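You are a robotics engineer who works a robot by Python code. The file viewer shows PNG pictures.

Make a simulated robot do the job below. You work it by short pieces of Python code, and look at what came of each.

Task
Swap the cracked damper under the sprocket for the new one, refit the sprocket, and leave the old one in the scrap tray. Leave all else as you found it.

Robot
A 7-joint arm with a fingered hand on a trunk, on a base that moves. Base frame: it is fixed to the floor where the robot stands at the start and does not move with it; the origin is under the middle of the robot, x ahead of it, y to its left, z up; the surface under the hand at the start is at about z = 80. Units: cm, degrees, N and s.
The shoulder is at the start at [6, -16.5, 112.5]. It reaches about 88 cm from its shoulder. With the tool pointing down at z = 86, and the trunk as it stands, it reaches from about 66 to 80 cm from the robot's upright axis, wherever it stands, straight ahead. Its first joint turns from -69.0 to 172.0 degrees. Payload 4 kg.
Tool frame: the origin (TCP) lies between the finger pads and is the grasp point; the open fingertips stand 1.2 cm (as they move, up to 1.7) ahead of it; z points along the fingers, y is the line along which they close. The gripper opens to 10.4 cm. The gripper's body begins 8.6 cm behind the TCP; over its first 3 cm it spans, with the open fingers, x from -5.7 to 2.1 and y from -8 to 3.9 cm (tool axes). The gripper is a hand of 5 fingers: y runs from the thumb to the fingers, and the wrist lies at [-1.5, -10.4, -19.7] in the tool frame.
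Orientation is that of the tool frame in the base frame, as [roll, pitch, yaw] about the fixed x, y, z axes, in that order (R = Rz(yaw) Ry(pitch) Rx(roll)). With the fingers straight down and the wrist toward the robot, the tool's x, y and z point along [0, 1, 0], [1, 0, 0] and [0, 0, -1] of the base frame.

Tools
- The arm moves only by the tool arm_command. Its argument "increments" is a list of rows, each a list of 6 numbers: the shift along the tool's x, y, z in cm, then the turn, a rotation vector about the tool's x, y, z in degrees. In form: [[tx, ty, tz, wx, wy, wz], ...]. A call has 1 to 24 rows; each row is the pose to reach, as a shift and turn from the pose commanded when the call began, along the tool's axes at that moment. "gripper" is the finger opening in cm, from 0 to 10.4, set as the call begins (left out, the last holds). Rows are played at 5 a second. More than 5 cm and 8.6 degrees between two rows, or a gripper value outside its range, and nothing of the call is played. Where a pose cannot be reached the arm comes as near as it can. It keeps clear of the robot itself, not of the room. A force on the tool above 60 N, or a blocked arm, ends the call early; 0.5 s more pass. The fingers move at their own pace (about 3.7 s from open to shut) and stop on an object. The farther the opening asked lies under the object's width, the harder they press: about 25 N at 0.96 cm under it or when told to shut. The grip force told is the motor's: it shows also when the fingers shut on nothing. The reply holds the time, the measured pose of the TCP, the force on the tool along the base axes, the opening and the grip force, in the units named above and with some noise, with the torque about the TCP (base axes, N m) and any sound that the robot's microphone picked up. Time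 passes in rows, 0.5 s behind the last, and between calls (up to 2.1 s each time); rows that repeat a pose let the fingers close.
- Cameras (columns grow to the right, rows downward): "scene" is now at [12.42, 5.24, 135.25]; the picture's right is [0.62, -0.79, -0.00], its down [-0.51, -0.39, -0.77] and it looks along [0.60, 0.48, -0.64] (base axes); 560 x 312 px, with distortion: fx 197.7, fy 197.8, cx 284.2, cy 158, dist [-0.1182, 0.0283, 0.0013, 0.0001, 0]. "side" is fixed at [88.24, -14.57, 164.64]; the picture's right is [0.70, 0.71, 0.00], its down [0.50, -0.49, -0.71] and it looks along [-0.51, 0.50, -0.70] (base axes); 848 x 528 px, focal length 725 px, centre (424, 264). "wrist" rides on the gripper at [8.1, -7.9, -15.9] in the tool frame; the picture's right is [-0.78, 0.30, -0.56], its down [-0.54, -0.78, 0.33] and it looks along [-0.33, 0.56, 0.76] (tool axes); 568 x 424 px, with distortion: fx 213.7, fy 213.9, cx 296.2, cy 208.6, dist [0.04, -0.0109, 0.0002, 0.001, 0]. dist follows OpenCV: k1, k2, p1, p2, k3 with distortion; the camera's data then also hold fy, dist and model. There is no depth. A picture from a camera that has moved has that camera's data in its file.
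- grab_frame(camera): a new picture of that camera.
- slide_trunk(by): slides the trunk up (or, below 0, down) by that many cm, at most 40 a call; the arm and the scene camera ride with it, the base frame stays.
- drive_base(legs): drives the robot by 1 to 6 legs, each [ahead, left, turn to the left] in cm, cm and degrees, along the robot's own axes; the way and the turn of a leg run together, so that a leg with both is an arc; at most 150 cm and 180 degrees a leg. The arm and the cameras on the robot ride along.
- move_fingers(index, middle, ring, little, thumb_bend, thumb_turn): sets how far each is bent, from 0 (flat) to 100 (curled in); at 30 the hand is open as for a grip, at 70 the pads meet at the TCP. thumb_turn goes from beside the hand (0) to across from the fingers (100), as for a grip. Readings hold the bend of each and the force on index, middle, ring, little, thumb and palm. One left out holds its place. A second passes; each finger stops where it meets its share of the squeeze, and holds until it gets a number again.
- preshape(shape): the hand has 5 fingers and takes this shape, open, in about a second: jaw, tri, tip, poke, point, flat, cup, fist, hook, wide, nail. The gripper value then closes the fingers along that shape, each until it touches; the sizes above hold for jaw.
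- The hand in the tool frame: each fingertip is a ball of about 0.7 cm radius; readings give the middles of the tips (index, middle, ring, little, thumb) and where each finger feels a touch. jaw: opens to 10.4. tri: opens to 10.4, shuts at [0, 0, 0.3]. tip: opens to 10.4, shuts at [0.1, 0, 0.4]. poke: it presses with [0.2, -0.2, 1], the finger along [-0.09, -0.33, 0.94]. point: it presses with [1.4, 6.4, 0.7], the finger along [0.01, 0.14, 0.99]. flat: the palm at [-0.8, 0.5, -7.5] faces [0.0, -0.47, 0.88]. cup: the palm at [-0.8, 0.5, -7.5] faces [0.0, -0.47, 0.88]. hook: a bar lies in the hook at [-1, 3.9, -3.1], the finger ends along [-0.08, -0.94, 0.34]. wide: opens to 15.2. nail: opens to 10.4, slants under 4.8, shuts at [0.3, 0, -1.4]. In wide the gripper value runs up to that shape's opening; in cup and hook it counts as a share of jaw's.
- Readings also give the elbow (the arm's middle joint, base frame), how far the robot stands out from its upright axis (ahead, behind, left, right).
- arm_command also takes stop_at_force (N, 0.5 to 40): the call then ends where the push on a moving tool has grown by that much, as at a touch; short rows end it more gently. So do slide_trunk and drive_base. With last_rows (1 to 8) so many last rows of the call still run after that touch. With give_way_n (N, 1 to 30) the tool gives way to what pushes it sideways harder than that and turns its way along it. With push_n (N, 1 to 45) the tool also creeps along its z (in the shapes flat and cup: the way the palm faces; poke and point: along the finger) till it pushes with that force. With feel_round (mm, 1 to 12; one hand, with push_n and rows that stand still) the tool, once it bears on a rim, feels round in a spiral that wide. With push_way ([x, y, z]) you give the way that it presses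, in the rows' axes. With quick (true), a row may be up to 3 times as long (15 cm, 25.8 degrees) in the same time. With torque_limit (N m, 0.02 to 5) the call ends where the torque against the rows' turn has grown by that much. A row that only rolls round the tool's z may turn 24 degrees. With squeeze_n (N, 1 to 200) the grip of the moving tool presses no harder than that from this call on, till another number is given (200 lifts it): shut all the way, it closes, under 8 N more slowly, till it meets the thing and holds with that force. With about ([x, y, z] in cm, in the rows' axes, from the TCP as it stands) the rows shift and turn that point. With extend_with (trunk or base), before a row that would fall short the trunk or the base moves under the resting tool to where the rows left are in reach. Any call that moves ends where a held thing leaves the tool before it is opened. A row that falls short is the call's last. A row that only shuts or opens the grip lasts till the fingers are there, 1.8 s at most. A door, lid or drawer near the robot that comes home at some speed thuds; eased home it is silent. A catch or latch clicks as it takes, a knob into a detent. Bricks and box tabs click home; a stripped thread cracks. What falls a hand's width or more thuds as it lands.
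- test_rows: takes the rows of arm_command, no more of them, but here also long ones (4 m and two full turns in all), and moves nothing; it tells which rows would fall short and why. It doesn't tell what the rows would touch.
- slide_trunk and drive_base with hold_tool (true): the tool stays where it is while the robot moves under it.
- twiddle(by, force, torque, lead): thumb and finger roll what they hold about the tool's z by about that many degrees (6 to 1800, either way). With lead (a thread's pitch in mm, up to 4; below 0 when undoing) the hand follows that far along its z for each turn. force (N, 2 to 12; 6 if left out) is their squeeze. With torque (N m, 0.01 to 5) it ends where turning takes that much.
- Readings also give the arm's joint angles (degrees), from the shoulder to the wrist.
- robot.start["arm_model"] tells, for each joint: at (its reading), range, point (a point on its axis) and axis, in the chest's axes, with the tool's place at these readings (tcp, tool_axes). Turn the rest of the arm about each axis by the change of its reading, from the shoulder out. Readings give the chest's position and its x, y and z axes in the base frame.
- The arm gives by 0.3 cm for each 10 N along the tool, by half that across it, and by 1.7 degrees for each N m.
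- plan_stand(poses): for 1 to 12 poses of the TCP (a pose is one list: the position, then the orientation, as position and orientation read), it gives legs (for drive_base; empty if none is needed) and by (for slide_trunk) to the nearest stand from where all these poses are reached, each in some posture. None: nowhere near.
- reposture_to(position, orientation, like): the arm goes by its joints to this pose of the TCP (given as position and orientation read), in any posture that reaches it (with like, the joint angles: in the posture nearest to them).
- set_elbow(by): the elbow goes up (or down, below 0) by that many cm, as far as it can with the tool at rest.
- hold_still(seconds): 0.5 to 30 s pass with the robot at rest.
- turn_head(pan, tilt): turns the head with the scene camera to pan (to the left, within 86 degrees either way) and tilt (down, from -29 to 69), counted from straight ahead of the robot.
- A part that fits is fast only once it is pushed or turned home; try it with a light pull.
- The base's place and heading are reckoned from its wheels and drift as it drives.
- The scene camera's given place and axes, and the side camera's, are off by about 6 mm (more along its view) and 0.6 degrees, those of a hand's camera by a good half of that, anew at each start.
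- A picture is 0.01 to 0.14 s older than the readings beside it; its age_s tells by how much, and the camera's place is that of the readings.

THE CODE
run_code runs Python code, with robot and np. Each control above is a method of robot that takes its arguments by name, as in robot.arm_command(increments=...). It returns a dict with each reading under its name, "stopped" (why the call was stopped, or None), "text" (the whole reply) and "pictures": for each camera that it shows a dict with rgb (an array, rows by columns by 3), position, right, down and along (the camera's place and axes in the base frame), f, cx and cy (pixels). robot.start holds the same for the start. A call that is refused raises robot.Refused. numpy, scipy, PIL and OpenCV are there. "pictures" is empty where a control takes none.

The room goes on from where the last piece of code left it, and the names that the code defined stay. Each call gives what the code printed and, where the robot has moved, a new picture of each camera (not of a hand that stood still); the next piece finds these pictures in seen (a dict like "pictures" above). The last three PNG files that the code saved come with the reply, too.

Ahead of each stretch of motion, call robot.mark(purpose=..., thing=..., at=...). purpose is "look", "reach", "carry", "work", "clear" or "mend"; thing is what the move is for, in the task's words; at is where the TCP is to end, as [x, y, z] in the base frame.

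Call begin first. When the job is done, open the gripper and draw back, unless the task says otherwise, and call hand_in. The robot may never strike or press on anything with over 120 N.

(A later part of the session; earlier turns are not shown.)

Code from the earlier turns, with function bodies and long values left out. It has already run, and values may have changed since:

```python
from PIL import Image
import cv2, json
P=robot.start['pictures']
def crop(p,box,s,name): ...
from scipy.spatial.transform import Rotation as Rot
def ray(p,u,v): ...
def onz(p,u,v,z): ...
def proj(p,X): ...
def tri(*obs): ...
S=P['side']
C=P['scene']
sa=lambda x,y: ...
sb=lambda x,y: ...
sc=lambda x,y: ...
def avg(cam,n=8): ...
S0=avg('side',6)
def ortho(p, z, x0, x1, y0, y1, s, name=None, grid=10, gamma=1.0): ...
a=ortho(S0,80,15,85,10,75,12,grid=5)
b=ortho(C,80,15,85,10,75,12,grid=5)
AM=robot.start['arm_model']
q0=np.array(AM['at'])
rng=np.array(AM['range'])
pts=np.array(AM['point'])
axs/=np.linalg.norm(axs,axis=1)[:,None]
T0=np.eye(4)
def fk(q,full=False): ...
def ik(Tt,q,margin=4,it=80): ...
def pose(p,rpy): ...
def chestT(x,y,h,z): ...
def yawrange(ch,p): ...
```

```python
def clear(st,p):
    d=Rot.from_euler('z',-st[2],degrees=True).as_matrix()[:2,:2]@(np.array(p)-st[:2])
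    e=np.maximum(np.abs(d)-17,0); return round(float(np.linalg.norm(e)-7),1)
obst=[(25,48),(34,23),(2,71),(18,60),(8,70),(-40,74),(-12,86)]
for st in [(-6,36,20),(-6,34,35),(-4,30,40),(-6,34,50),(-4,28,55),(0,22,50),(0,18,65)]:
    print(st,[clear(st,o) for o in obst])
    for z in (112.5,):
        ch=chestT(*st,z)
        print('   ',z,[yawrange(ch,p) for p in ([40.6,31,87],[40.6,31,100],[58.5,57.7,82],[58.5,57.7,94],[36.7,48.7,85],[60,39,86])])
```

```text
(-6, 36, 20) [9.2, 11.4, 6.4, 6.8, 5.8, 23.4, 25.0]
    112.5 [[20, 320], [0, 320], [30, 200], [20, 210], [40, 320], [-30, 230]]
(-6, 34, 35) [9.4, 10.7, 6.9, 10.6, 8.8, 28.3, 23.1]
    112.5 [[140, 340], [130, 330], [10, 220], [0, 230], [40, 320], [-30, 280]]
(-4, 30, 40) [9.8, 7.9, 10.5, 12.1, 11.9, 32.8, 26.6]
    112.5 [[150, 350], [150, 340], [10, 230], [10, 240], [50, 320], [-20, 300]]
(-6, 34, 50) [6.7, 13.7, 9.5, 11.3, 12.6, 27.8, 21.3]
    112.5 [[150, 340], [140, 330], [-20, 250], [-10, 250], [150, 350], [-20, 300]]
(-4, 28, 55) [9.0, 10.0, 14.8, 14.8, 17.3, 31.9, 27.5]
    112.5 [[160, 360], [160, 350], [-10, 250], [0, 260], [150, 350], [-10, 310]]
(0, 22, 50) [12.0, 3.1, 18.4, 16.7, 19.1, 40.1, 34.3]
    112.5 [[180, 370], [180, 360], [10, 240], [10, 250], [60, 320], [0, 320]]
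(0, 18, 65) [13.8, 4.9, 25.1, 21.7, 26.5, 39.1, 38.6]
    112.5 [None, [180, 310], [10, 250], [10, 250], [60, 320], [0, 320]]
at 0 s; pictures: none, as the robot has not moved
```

```python
for st in [(-7,35,25),(-8,34,30)]:
    print(st,[clear(st,o) for o in obst])
    for z in (112.5,120,128):
        ch=chestT(*st,z)
        print('   ',z,[yawrange(ch,p) for p in ([40.6,31,87],[40.6,31,102],[58.5,57.7,82],[58.5,57.7,94],[36.7,48.7,85],[60,41,86])])
        print('      ',[(y,ik(np.linalg.inv(ch)@pose([40.6,31,100],[180,0,y]),q0)[0].round()) for y in (70,110,150)])
ims=[ortho(S0,z,31,50,22,41,40,grid=1) for z in (89.6,92.4)]
Image.fromarray(np.hstack(ims)).save('a.png')
s7=lambda x,y:(S0,340+x/7-.5,265+y/7-.5)
def zat(o,xy):
    o_,r=ray(*o); t=((np.array(xy)-o_[:2])@r[:2])/(r[:2]@r[:2]); return (o_+t*r).round(2)
c=(onz(*s7(78,727),81.6)+onz(*s7(975,507),81.6))/2;print(c)
for n,q in dict(axle=(531,266),boss=(531,295),spr=(531,385),bolts=(530,352)).items(): print(n,zat(s7(*q),c[:2]))
print(onz(*s7(749,1068),80), zat(s7(749,1046),onz(*s7(749,1068),80)[:2]))
```

```text
(-7, 35, 25) [10.5, 11.8, 6.4, 9.2, 7.1, 25.3, 24.3]
    112.5 [[20, 320], [0, 320], [30, 200], [20, 210], [40, 320], [-30, 230]]
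       [(70, array([  99.,   67.,  -84.,  136.,   68., -111.,  107.])), (110, array([ 54.,  77., -34., 138.,  68., -91.,  58.])), (150, array([ 41.,  85., -24., 128.,  93., -69.,   7.]))]
    120 [[20, 320], [110, 320], [40, 190], [20, 210], [40, 320], [-20, 220]]
       [(70, array([  72.,   66.,  -71.,  138.,   52., -111.,  107.])), (110, array([ 41.,  80., -39., 140.,  55., -79.,  62.])), (150, array([ 31.,  89., -32., 130.,  85., -54.,   7.]))]
    128 [[10, 320], [20, 320], [50, 180], [30, 200], [30, 320], [0, 210]]
       [(70, array([  50.,   64.,  -64.,  136.,   35., -106.,  106.])), (110, array([ 32.,  79., -48., 137.,  39., -70.,  67.])), (150, array([ 27.,  86., -42., 128.,  73., -44.,   8.]))]
(-8, 34, 30) [11.6, 12.4, 7.3, 11.5, 9.1, 26.6, 23.5]
    112.5 [[20, 320], [0, 320], [30, 200], [20, 210], [40, 320], [-30, 230]]
       [(70, array([ 102.,   72.,  -86.,  137.,   68., -111.,  107.])), (110, array([ 52.,  85., -34., 138.,  69., -86.,  60.])), (150, array([ 35.,  98., -24., 128.,  98., -58.,   6.]))]
    120 [[20, 320], [110, 320], [40, 190], [20, 210], [40, 320], [-20, 220]]
       [(70, array([  70.,   72.,  -69.,  138.,   52., -110.,  107.])), (110, array([ 38.,  88., -38., 140.,  56., -74.,  66.])), (150, array([ 26.,  99., -32., 130.,  89., -44.,   7.]))]
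    128 [[10, 320], [20, 320], [50, 180], [30, 200], [30, 320], [-10, 210]]
       [(70, array([  49.,   70.,  -63.,  136.,   37., -104.,  108.])), (110, array([ 30.,  86., -48., 137.,  39., -66.,  72.])), (150, array([ 23.,  93., -42., 128.,  74., -37.,  12.]))]
[40.58507721 30.77109915 81.6       ]
axle [40.59 30.77 92.32]
boss [40.58 30.77 91.49]
spr [40.57 30.75 88.84]
bolts [40.56 30.74 89.83]
[50.64568122 26.81093437 80.        ] [50.63 26.8  80.76]
at 0 s; pictures: a.png
```

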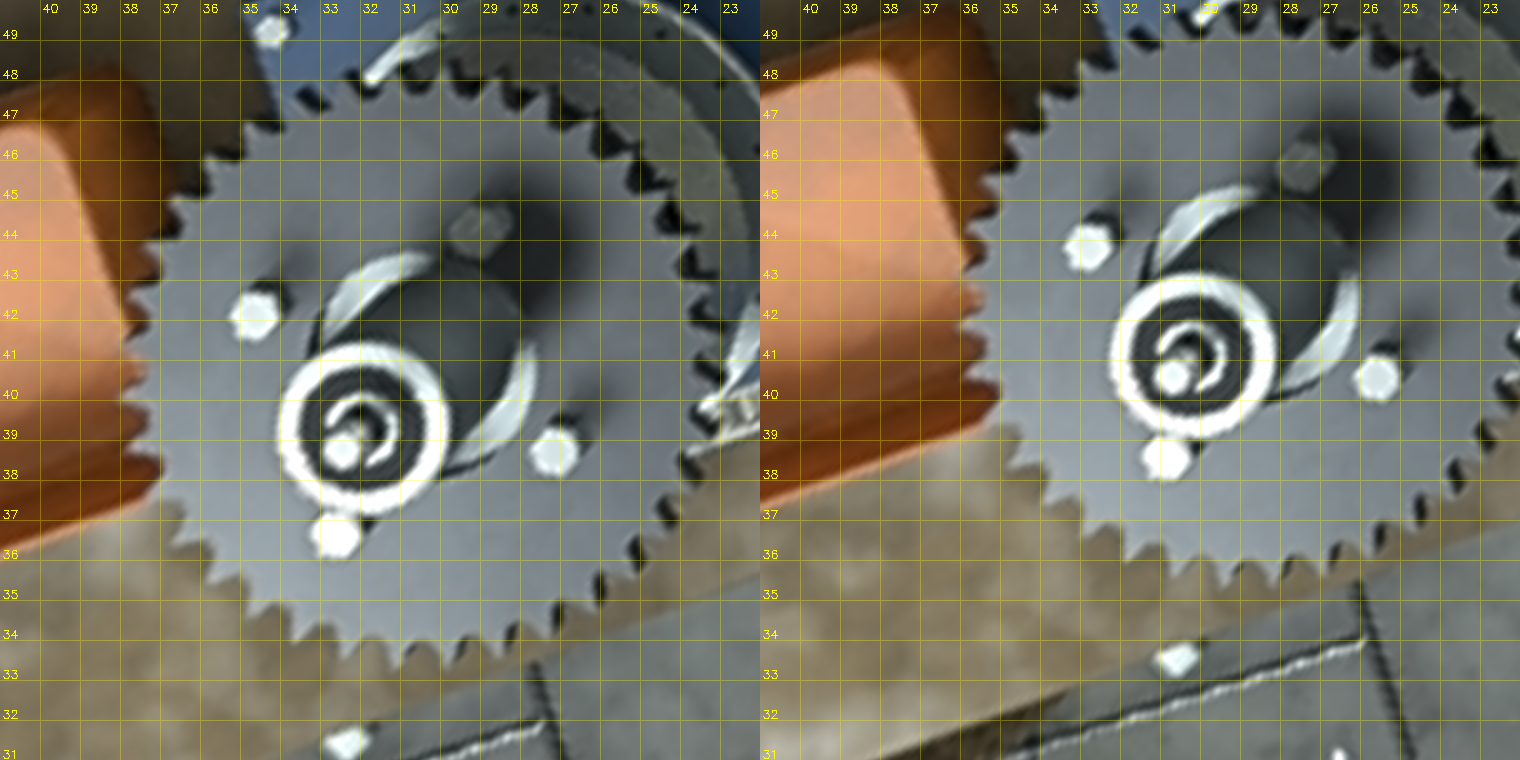

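```python
robot.mark(purpose="reach",thing="sprocket",at=[40.5,53,109.4])
r=robot.drive_base(legs=[[-1.5,37.5,28]])
print(r['text'])
robot.mark(purpose="look",thing="sprocket",at=r['position'])
r=robot.turn_head(pan=-24,tilt=47)
print(r['text'])
```

```text
time: 2.8
position: [41.06, 51.9, 109.39]
orientation: [-179.9, -0.1, 117.0]
ft_force: [-0.3, 1.0, -0.2]
ft_torque: [0.0, 0.01, 0.04]
finger_gap: 10.37
finger_force: 0.0
shape: jaw
bend: [30.0, 30.0, 30.0, 30.0, 30.0, 97.0]
finger forces: [0.0, 0.1, 0.1, 0.0, 0.0, 0.0]
fingertips: [[0.56, 5.83, 0.31], [-1.07, 5.85, 0.42], [-2.87, 5.95, -0.01], [-4.31, 5.7, -1.99], [-0.02, -5.94, 0.29]]
joint angles: [81.8, 34.0, -48.0, 111.2, 58.4, -112.2, 57.0]
elbow: [36.25, 20.78, 109.75]
trunk travel left (down, up): [-62.0, 29.0]
robot x, y, heading: [-10.42, 35.83, 27.0]
stands out: [60.8, 24.0, 24.0, 42.2]
chest position: [-9.81, 35.55, 112.49]
chest axes: [[0.8918, 0.4525, -0.0027], [-0.4525, 0.8918, 0.0019], [0.0033, -0.0004, 1.0]]
head pan, tilt: [38.1, 39.8]
time: 4.5
position: [41.07, 51.88, 109.39]
orientation: [-179.9, -0.1, 117.0]
ft_force: [0.0, 0.0, -0.5]
ft_torque: [-0.01, 0.01, -0.05]
finger_gap: 10.37
finger_force: 0.0
shape: jaw
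bend: [30.0, 30.0, 30.0, 30.0, 30.0, 97.0]
finger forces: [0.0, 0.1, 0.0, 0.0, 0.0, 0.1]
fingertips: [[0.56, 5.83, 0.31], [-1.07, 5.85, 0.42], [-2.87, 5.95, -0.01], [-4.31, 5.7, -1.99], [-0.02, -5.94, 0.29]]
joint angles: [81.8, 34.0, -48.0, 111.2, 58.4, -112.2, 57.0]
elbow: [36.25, 20.78, 109.75]
trunk travel left (down, up): [-62.0, 29.0]
robot x, y, heading: [-10.43, 35.85, 27.0]
stands out: [60.8, 24.0, 24.0, 42.3]
chest position: [-9.8, 35.54, 112.49]
chest axes: [[0.8918, 0.4525, -0.0027], [-0.4525, 0.8918, 0.0022], [0.0035, -0.0008, 1.0]]
head pan, tilt: [-24.0, 47.1]
at 5 s; pictures: scene, wrist, side
```

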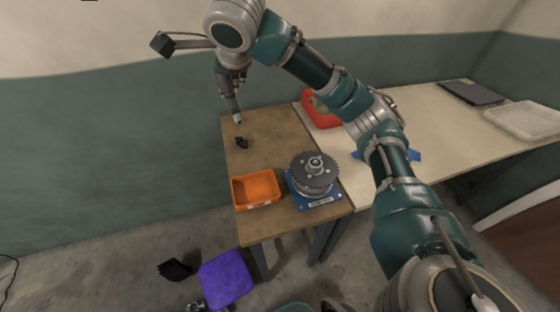

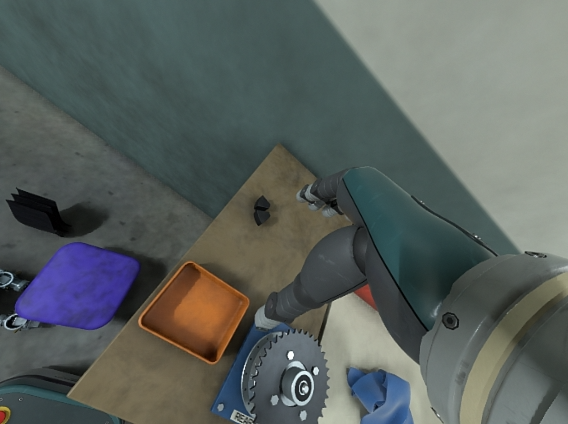

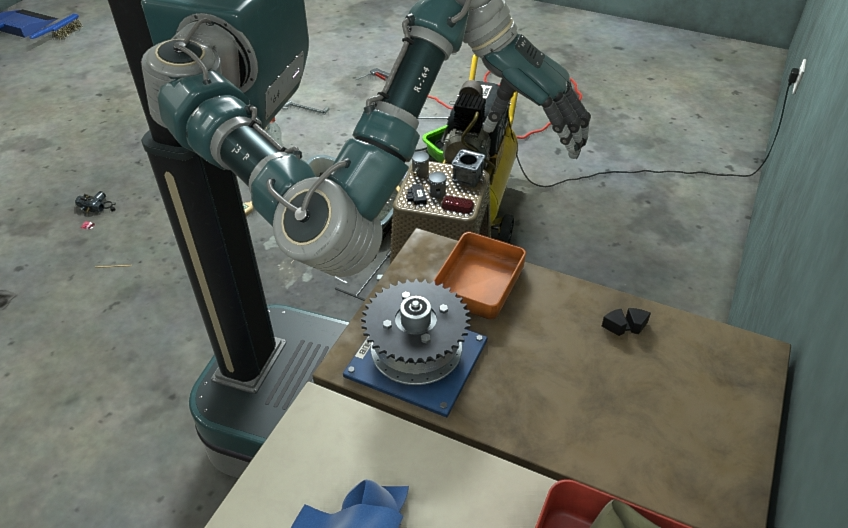

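```python
def snap(cam,n=6):
    fr=[robot.grab_frame(camera=cam) for i in range(n)]
    ps=[f['pictures'][cam] for f in fr]
    p=dict(ps[-1]); p['rgb']=np.mean([q['rgb'].astype(float) for q in ps],0).round().astype(np.uint8)
    for k in ('position','right','down','along'): p[k]=np.mean([q[k] for q in ps],0)
    p['r']={k:v for k,v in fr[-1].items() if k!='pictures'}
    if 'position' in fr[-1]:
        T=np.eye(4);T[:3,3]=np.mean([f['position'] for f in fr],0)
        T[:3,:3]=Rot.from_euler('xyz',[f['orientation'] for f in fr],degrees=True).mean().as_matrix();p['T']=T
    return p
W1=snap('wrist');C1=snap('scene');S1=snap('side',3)
print(W1['r'].keys(), W1.get('T'))
crop(W1,(200,294,340,424),8,'a.png')
crop(C1,(215,120,365,250),7,'b.png')
crop(W1,(235,165,355,245),9,'c.png')
print(proj(W1,[[40.58,30.77,92.3],[40.58,30.77,91.5]]),proj(C1,[[40.58,30.77,92.3]]))
```

```text
dict_keys(['stopped', 'text', 'taken']) None
[[307.8851406  386.91945764]
 [304.78896978 385.33509582]] [[317.4832131  161.89121165]]
at 5 s; pictures: a.png, b.png, c.png
```

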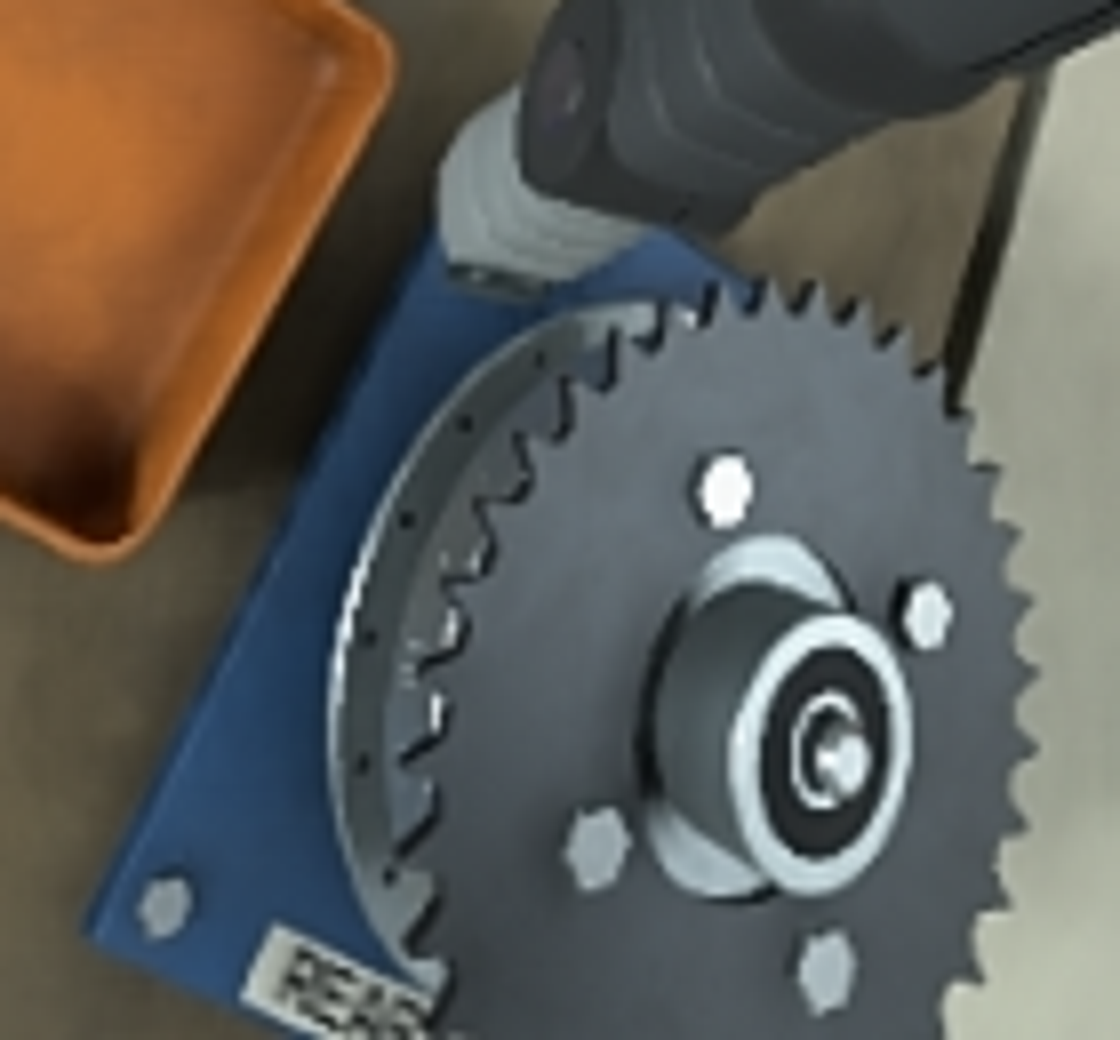

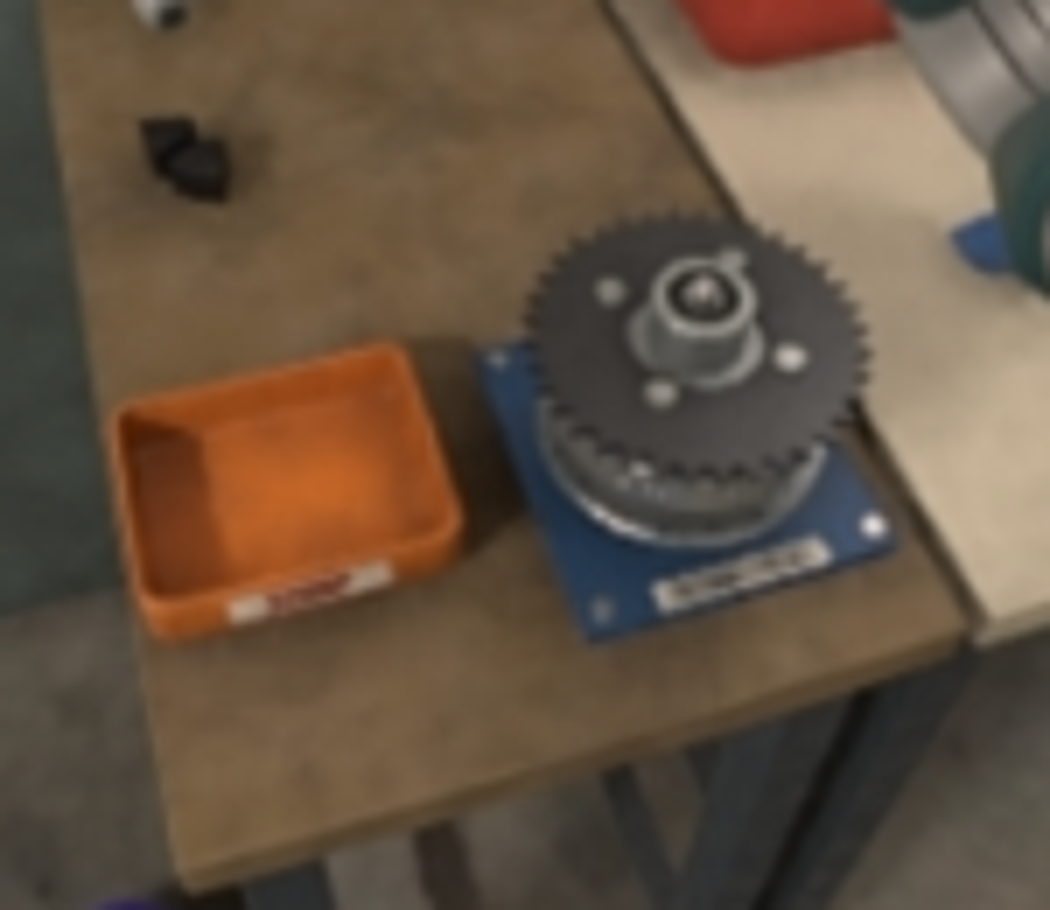

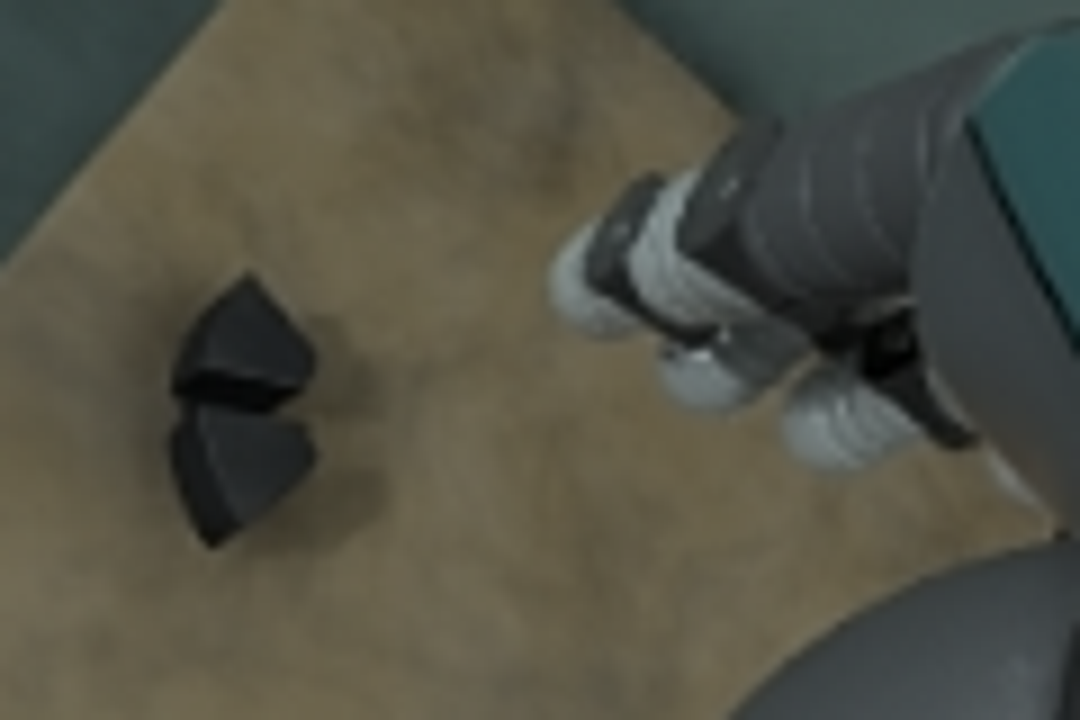

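```python
w1=lambda x,y:(W1,200+x/8-.5,294+y/8-.5)
print('axle',onz(*w1(843,764),92.3),'boss',onz(*w1(821,753),91.5))
for q in [(727,489),(928,615),(828,970),(598,848)]: print(onz(*w1(*q),89.8))
print(onz(*w1(167,906),81.6))
c1=lambda x,y:(C1,215+x/7-.5,120+y/7-.5)
print(tri(w1(843,764),c1(705,288)), onz(*c1(705,288),92.3))
LAST=r
def Tof(r): return pose(r['position'],r['orientation'])
Tc=Tof(r); W1['T']=Tof(r)
# fingertips seen by the wrist camera
tips=np.array(r['fingertips']); print((proj(W1,tips@Tc[:3,:3].T+Tc[:3,3])-[235,165]+.5)*9)
print((proj(W1,tips[4:]@Tc[:3,:3].T+Tc[:3,3])-[200,294]+.5)*8)
def rows_of(Ts,T0=None):
    T0=Tc if T0 is None else T0
    out=[]
    for T in Ts:
        D=np.linalg.inv(T0)@T
        out.append([float(v) for v in np.r_[D[:3,3],Rot.from_matrix(D[:3,:3]).as_rotvec(degrees=True)]])
    return out
from scipy.spatial.transform import Slerp
def path(way,step=3.0,astep=7.0,T0=None,blend=3.0,ease=True):
    """poses through the waypoints, corners rounded, eased at both ends"""
    T0=Tc if T0 is None else T0
    W=[T0]+list(way)
    L=[max(np.linalg.norm(b[:3,3]-a[:3,3])/step,np.degrees(Rot.from_matrix(a[:3,:3].T@b[:3,:3]).magnitude())/astep,1e-3) for a,b in zip(W,W[1:])]
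    s=np.r_[0,np.cumsum(L)];PP=np.array([w[:3,3] for w in W])
    sl=Slerp(s,Rot.from_matrix([w[:3,:3] for w in W]))
    lin=lambda t:np.array([np.interp(t,s,PP[:,k]) for k in range(3)])
    def at(t):
        p=lin(t)
        for i in range(1,len(W)-1):
            b=min(blend/step,L[i-1]/2,L[i]/2)
            if b>0 and abs(t-s[i])<b:
                u=(t-s[i]+b)/(2*b);p=(1-u)**2*lin(s[i]-b)+2*u*(1-u)*PP[i]+u*u*lin(s[i]+b)
        T=np.eye(4);T[:3,3]=p;T[:3,:3]=sl(min(t,s[-1])).as_matrix();return T
    if ease and s[-1]>2:
        n=int(np.ceil(s[-1]+1));w=np.ones(n);w[0]=w[-1]=.5
    else:
        n=max(1,int(np.ceil(s[-1])));w=np.ones(n)
    return [at(t) for t in np.cumsum(w)/w.sum()*s[-1]]
def brief(r):
    print('stopped:',r['stopped'])
    for l in r['text'].split('\n'):
        if not l.startswith(('trunk travel','robot x','stands out','chest axes','head pan')): print('  ',l)
def play(Ts,**kw):
    global Tc,LAST
    r=robot.arm_command(increments=rows_of(Ts),**kw);LAST=r
    Tc=Ts[-1].copy() if (r['stopped'] is None and not any(k in kw for k in ('push_n','give_way_n'))) else Tof(r)
    brief(r);return r
D=lambda x,y,z,yaw:pose([x,y,z],[180,0,yaw])
Ts=path([D(40.3,31.2,99,110.5),D(40.3,31.2,90.4,110.5)])
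print(len(Ts),robot.test_rows(increments=rows_of(Ts))['text'])
```

```text
axle [40.05879076 31.03119639 92.3       ] boss [40.07574176 30.9614602  91.5       ]
[41.92523097 34.63896264 89.8       ]
[43.88156104 29.21947352 89.8       ]
[38.45802412 27.24285322 89.8       ]
[36.46124825 32.66586409 89.8       ]
[31.20861923 34.57741786 81.6       ]
(array([39.85, 31.68, 93.4 ]), [0.16, 0.16]) [41.0295268  31.39174668 92.3       ]
[[ 627.1783987   292.80582727]
 [ 725.7817934   369.67422004]
 [ 860.14390861  430.75441288]
 [1062.0014344   459.15531023]
 [ 293.68836602 1386.39239361]]
[[541.05632535 200.34879432]]
12 every row is in reach
fingertips at the last pose, as now bent (base frame): [[45.4, 33.8, 90.1], [46.1, 32.3, 90.0], [46.7, 30.7, 90.4], [47.0, 29.2, 92.3], [34.7, 29.2, 90.2]]
at 5 s; pictures: scene, wrist, side
```

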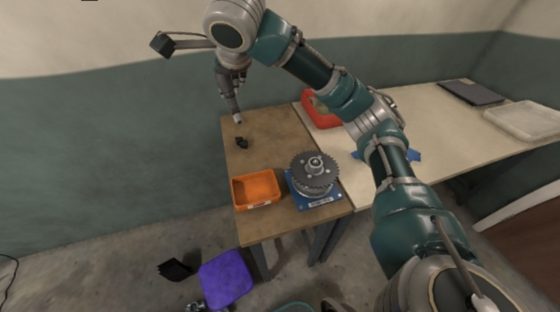

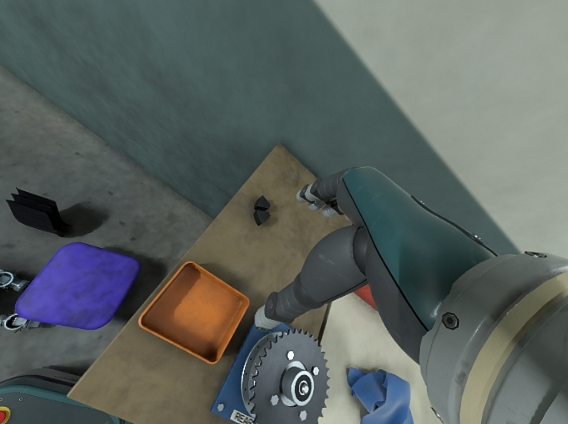

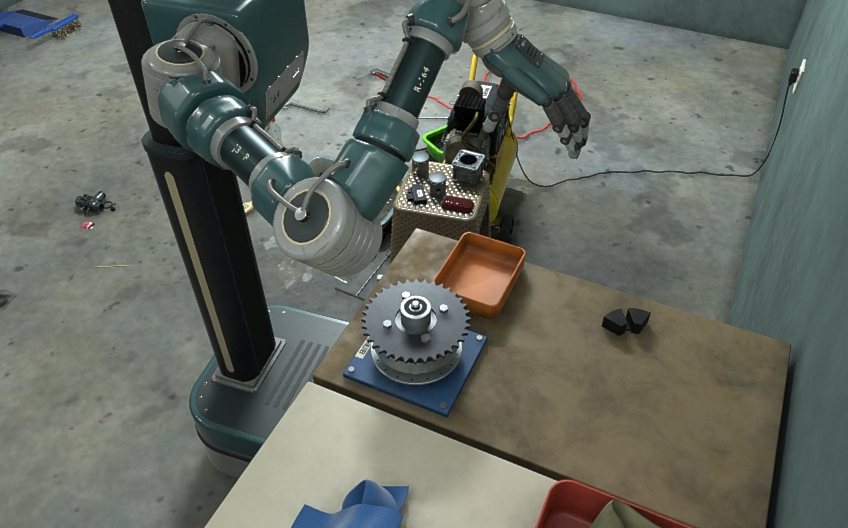

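```python
robot.mark(purpose="reach",thing="sprocket",at=[40.1,31.2,90.6])
r=robot.preshape(shape='tri');brief(r)
r=play(path([D(40.1,31.2,101,110.5),D(40.1,31.2,96.5,110.5)],step=3.5),gripper=8.0)
W2=snap('wrist');W2['T']=Tof(r);W2['tips']=np.array(r['fingertips']);S2=snap('side',3);C2=snap('scene',3)
crop(W2,(170,170,370,350),6,'a.png')
crop(S2,(300,150,520,400),5,'b.png')
```

```text
stopped: None
   time: 5.4
   position: [41.06, 51.87, 109.39]
   orientation: [-179.9, 0.0, 116.8]
   ft_force: [-0.2, -0.5, 0.7]
   ft_torque: [0.01, 0.02, -0.02]
   finger_gap: 10.23
   finger_force: 0.1
   shape: tri
   bend: [31.0, 30.0, 92.0, 93.0, 30.0, 97.0]
   finger forces: [0.1, 0.0, 0.0, 0.0, 0.1, 0.0]
   fingertips: [[0.95, 5.82, 0.23], [-0.88, 5.89, 0.41], [-2.44, -0.73, -5.13], [-3.7, -0.92, -5.65], [0.0, -6.01, 0.21]]
   joint angles: [81.8, 34.0, -48.0, 111.2, 58.4, -112.2, 57.0]
   elbow: [36.25, 20.78, 109.75]
   chest position: [-9.81, 35.53, 112.49]
stopped: None
   time: 8.5
   position: [40.05, 31.23, 96.57]
   orientation: [179.9, 0.2, 110.7]
   ft_force: [-0.2, 0.5, -0.4]
   ft_torque: [-0.02, -0.05, -0.03]
   finger_gap: 8.06
   finger_force: 0.0
   shape: tri
   bend: [39.0, 39.0, 95.0, 96.0, 38.0, 99.0]
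   finger forces: [0.0, 0.0, 0.0, 0.0, 0.0, 0.0]
   fingertips: [[0.87, 4.7, 0.38], [-0.84, 4.69, 0.43], [-2.36, -0.56, -5.49], [-3.58, -0.75, -6.19], [0.01, -4.78, 0.29]]
   joint angles: [63.8, 84.1, -53.6, 136.5, 64.0, -79.3, 58.6]
   elbow: [22.36, -4.01, 111.27]
   joints allow a turn about the tool's z of: [110.0, -230.0]
   chest position: [-9.98, 35.45, 112.49]
at 8 s; pictures: scene, wrist, side, a.png, b.png
```

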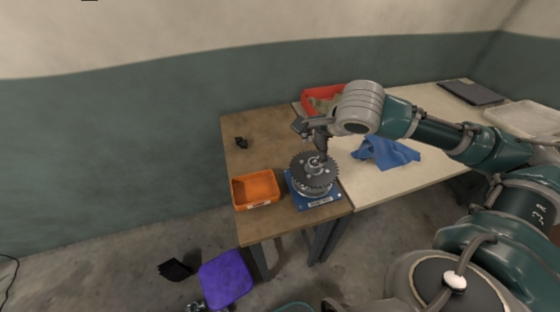

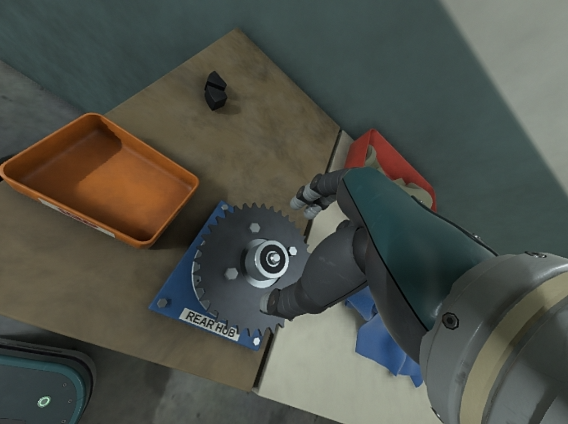

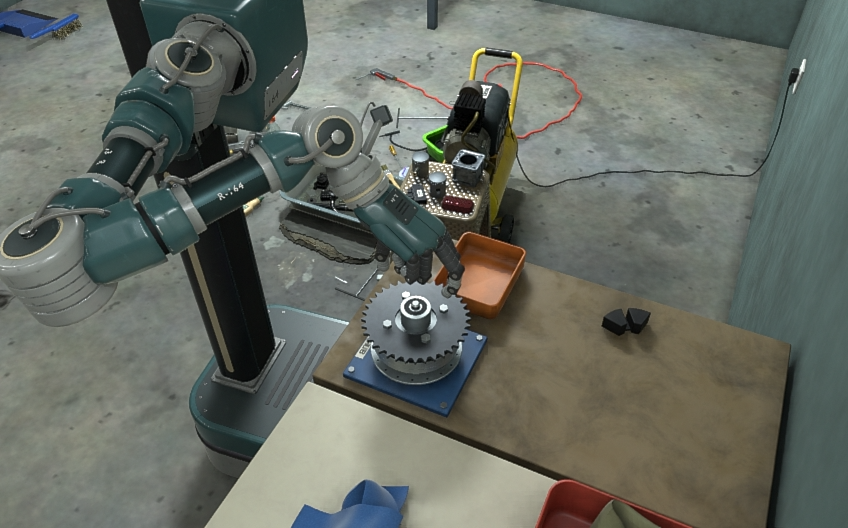

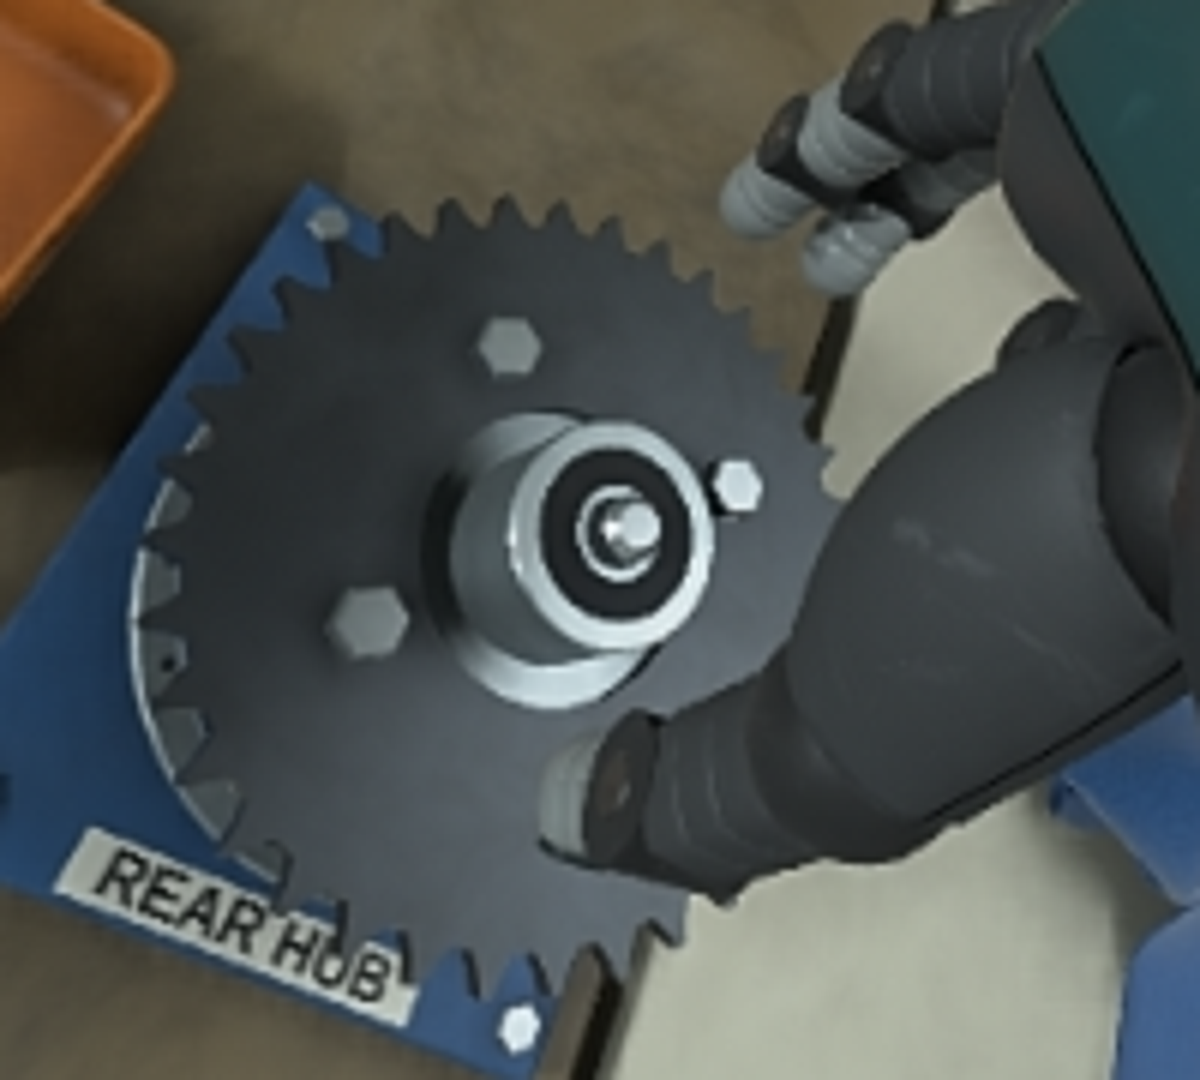

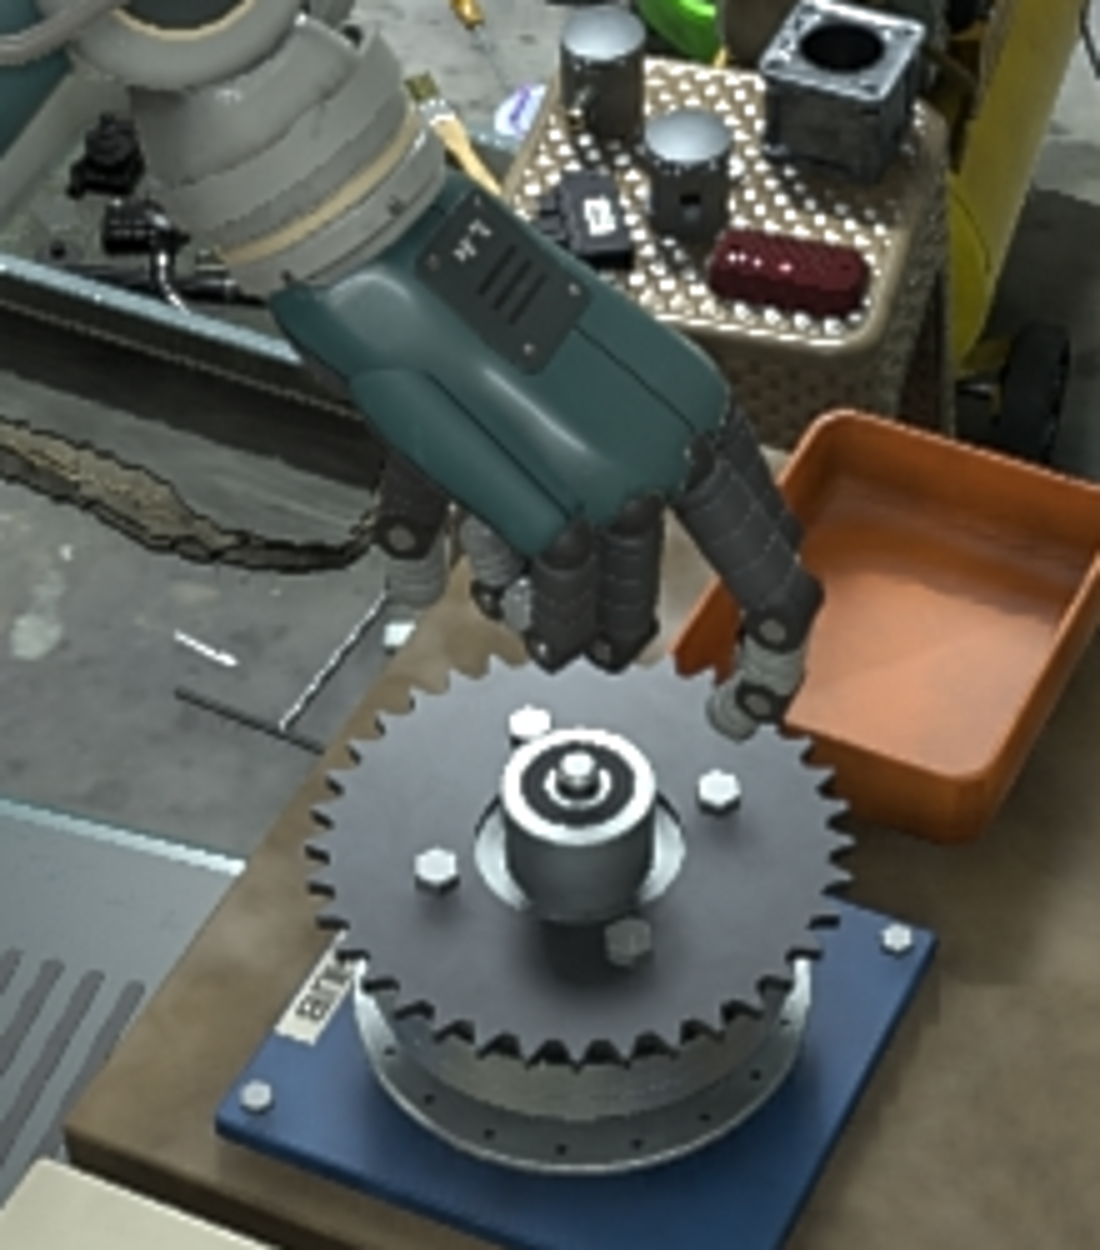

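```python
from scipy.optimize import least_squares
w2=lambda x,y:(W2,170+x/6-.5,170+y/6-.5)
s2=lambda x,y:(S2,300+x/5-.5,150+y/5-.5)
w1c=lambda x,y:(W1,235+x/9-.5,165+y/9-.5)
OBS={ 'axle':[w1(843,764),w2(636,525),s7(531,266)],
 'boss':[w1(823,753),w2(616,534),s7(531,296)],
 'B1':[w1(727,489),w2(510,347),s7(728,297)],
 'B2':[w1(928,615),w2(739,486),s7(601,508)],
 'B3':[w1(828,970),s7(332,407)],
 'B4':[w1(598,848),w2(368,622),s7(463,206)],
 'PA':[w2(327,222),s7(975,507)],
 'PB':[w2(519,1028),s7(78,727)],
 'PC':[w1(167,906),(W2,162,302)],
 'D1':[w1c(251,274),sb(708,274)],
 'TC':[(W1,279.5,143.5),(W2,237,28),(S0,790,344.5)],
}
tipw=lambda W,t:W['T'][:3,:3]@np.array(t)+W['T'][:3,3]
FIX=[(tipw(W2,W2['tips'][0]),w2(753,206)),(tipw(W2,W2['tips'][1]),w2(835,264)),(tipw(W2,W2['tips'][1]),s2(735,713)),
     (tipw(W1,tips[0]),w1c(599,287)),(tipw(W1,tips[1]),w1c(707,367)),(tipw(W1,tips[2]),w1c(828,427))]
def corr(p,x):
    q=dict(p)
    if 'T' in p:
        Rt=p['T'][:3,:3];dp=Rt@x[0:3];dR=Rot.from_rotvec(Rt@x[3:6],degrees=True).as_matrix()
    else:
        dp=x[6:9];dR=Rot.from_rotvec(x[9:12],degrees=True).as_matrix()
    q['position']=np.array(p['position'])+dp
    for k in ('right','down','along'): q[k]=dR@np.array(p[k])
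    return q
def BA(show=True):
    names=list(OBS)
    x0=np.r_[np.zeros(12),np.concatenate([tri(*OBS[n])[0] for n in names])]
    def res(x):
        e=[x[0:3]/.25,x[3:6]/.3,x[6:9]/.8,x[9:12]/.6]
        for i,n in enumerate(names):
            for p,u,v in OBS[n]: e.append((proj(corr(p,x),x[12+3*i:15+3*i])[0]-[u,v])/(.6 if 'T' in p else .4))
        for X,(p,u,v) in FIX: e.append((proj(corr(p,x),X)[0]-[u,v])/.8)
        return np.concatenate(e)
    s=least_squares(res,x0)
    sd=np.sqrt(np.diag(np.linalg.inv(s.jac.T@s.jac)))
    if show:
        print('cal',s.x[:12].round(2),'rms',np.sqrt(np.mean(s.fun**2)).round(2),'max',np.abs(s.fun).max().round(2))
        for i,n in enumerate(names): print(n,s.x[12+3*i:15+3*i].round(2),sd[12+3*i:15+3*i].round(2))
    return s.x[:12],{n:s.x[12+3*i:15+3*i] for i,n in enumerate(names)}
CAL,LM=BA()
```

```text
cal [-0.34  0.05 -0.09 -0.16 -0.08 -0.13 -0.2  -0.06 -0.3  -0.17  0.08 -0.23] rms 0.44 max 1.88
axle [40.57 30.56 92.16] [0.08 0.06 0.11]
boss [40.59 30.5  91.36] [0.08 0.06 0.12]
B1 [42.31 34.27 89.7 ] [0.09 0.07 0.12]
B2 [44.34 28.75 89.68] [0.09 0.07 0.12]
B3 [38.88 26.82 89.7 ] [0.1  0.08 0.15]
B4 [36.83 32.29 89.68] [0.09 0.07 0.13]
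PA [45.05 39.13 81.44] [0.12 0.1  0.18]
PB [36.08 21.97 81.45] [0.1  0.09 0.19]
PC [31.62 34.2  81.48] [0.11 0.1  0.32]
D1 [60.53 60.23 82.5 ] [0.18 0.18 0.23]
TC [77.87 71.52 80.06] [0.26 0.25 0.3 ]
at 8 s; pictures: none, as the robot has not moved
```

```python
HUB=np.array([40.58,30.53])
robot.mark(purpose="reach",thing="sprocket",at=[40.58,30.53,90.4])
r=play(path([D(*HUB,94,110.5),D(*HUB,90.4,110.5)],step=1.5),gripper=6.5,stop_at_force=8)
W3=snap('wrist');W3['T']=Tof(r);W3['tips']=np.array(r['fingertips']);S3=snap('side',3)
crop(W3,(200,170,380,330),6,'a.png')
crop(S3,(340,230,500,400),6,'b.png')
```

```text
stopped: None
   time: 11.5
   position: [40.4, 30.73, 90.52]
   orientation: [179.9, 0.1, 110.7]
   ft_force: [0.1, 0.0, 0.4]
   ft_torque: [0.03, 0.0, 0.0]
   finger_gap: 6.53
   finger_force: 0.0
   shape: tri
   bend: [45.0, 45.0, 95.0, 96.0, 45.0, 99.0]
   finger forces: [0.1, 0.1, 0.0, 0.0, 0.0, 0.0]
   fingertips: [[0.95, 3.9, 0.44], [-0.98, 3.99, 0.39], [-2.36, -0.56, -5.49], [-3.72, -0.83, -6.19], [0.01, -3.97, 0.32]]
   joint angles: [55.5, 86.0, -59.4, 136.0, 53.3, -69.3, 61.8]
   elbow: [21.48, -4.79, 111.1]
   joints allow a turn about the tool's z of: [100.0, -230.0]
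   chest position: [-9.98, 35.44, 112.49]
at 11 s; pictures: scene, wrist, side, a.png, b.png
```

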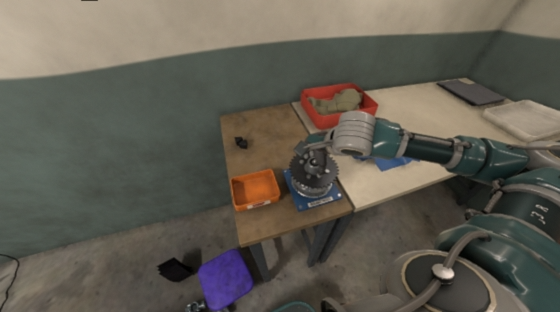

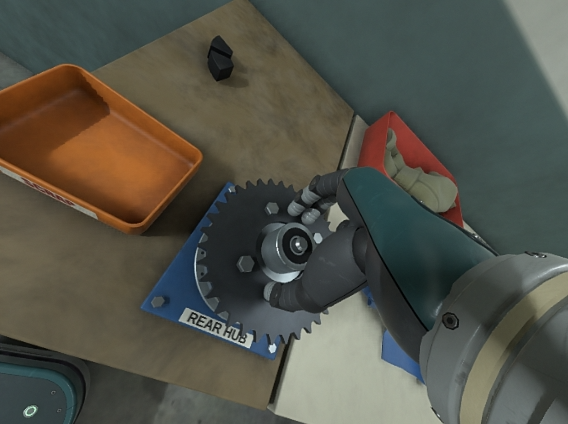

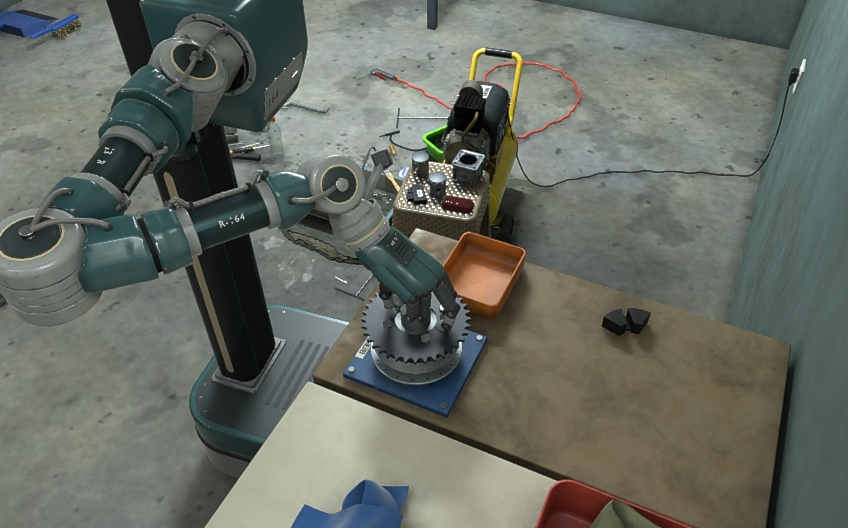

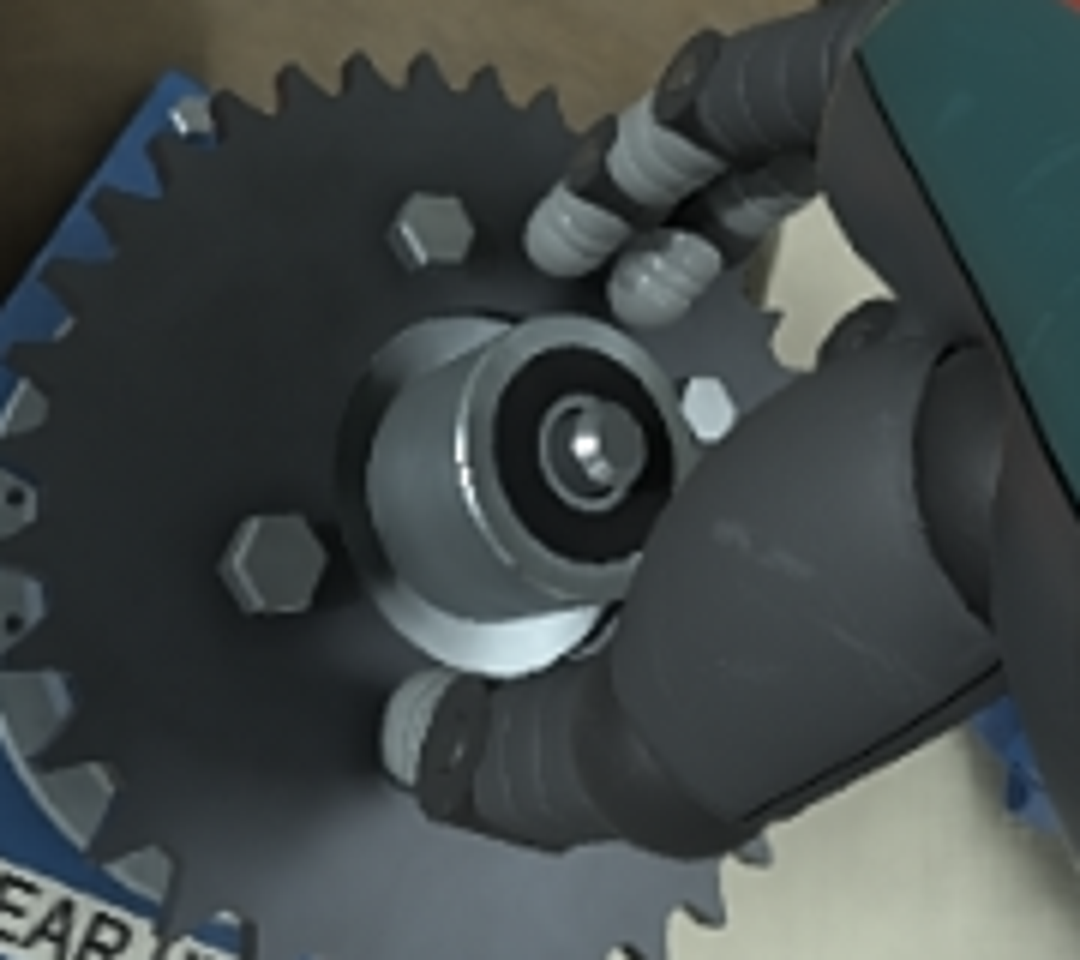

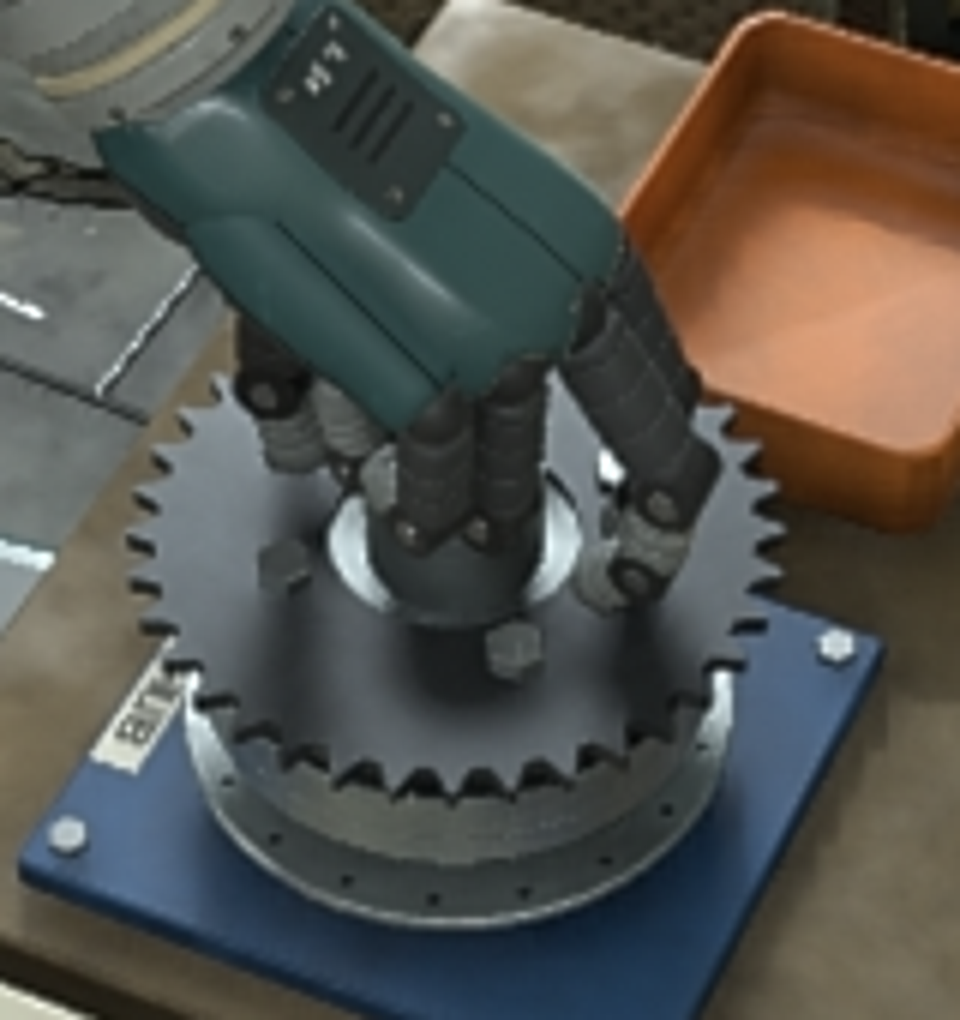

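```python
w3=lambda x,y:(W3,200+x/6-.5,170+y/6-.5)
s3=lambda x,y:(S3,340+x/6-.5,230+y/6-.5)
OBS['boss'].append(w3(584,453));OBS['B1'].append(w3(438,229));OBS['B2'].append(w3(708,409));OBS['B4'].append(w3(278,564));OBS['axle'].append(w3(612,441))
OBS['PC'].append((W3,158,301));OBS['PB'].append((W3,272.5,348))
FIX+= [(tipw(W3,W3['tips'][0]),w3(563,239)),(tipw(W3,W3['tips'][1]),w3(646,291)),(tipw(W3,W3['tips'][1]),s3(604,583))]
CAL,LM=BA()
print(np.linalg.inv(W3['T'])@np.r_[onz(corr(W3,CAL),*w3(584,453)[1:],LM['boss'][2]),1])
```

```text
cal [-0.24 -0.1  -0.1  -0.39 -0.13 -0.07 -0.22 -0.14 -0.39 -0.03  0.11 -0.19] rms 0.54 max 2.51
axle [40.49 30.62 92.2 ] [0.07 0.05 0.08]
boss [40.52 30.57 91.41] [0.07 0.05 0.08]
B1 [42.23 34.33 89.76] [0.07 0.05 0.09]
B2 [44.28 28.82 89.73] [0.07 0.05 0.08]
B3 [38.81 26.88 89.73] [0.09 0.08 0.12]
B4 [36.75 32.34 89.72] [0.07 0.05 0.1 ]
PA [44.98 39.18 81.55] [0.1  0.09 0.15]
PB [36.03 22.03 81.53] [0.07 0.08 0.14]
PC [31.6  34.23 81.4 ] [0.08 0.07 0.27]
D1 [60.46 60.25 82.7 ] [0.16 0.16 0.21]
TC [77.78 71.49 80.33] [0.24 0.23 0.26]
[-0.18399534  0.08885483 -0.88890323  1.        ]
at 11 s; pictures: none, as the robot has not moved
```

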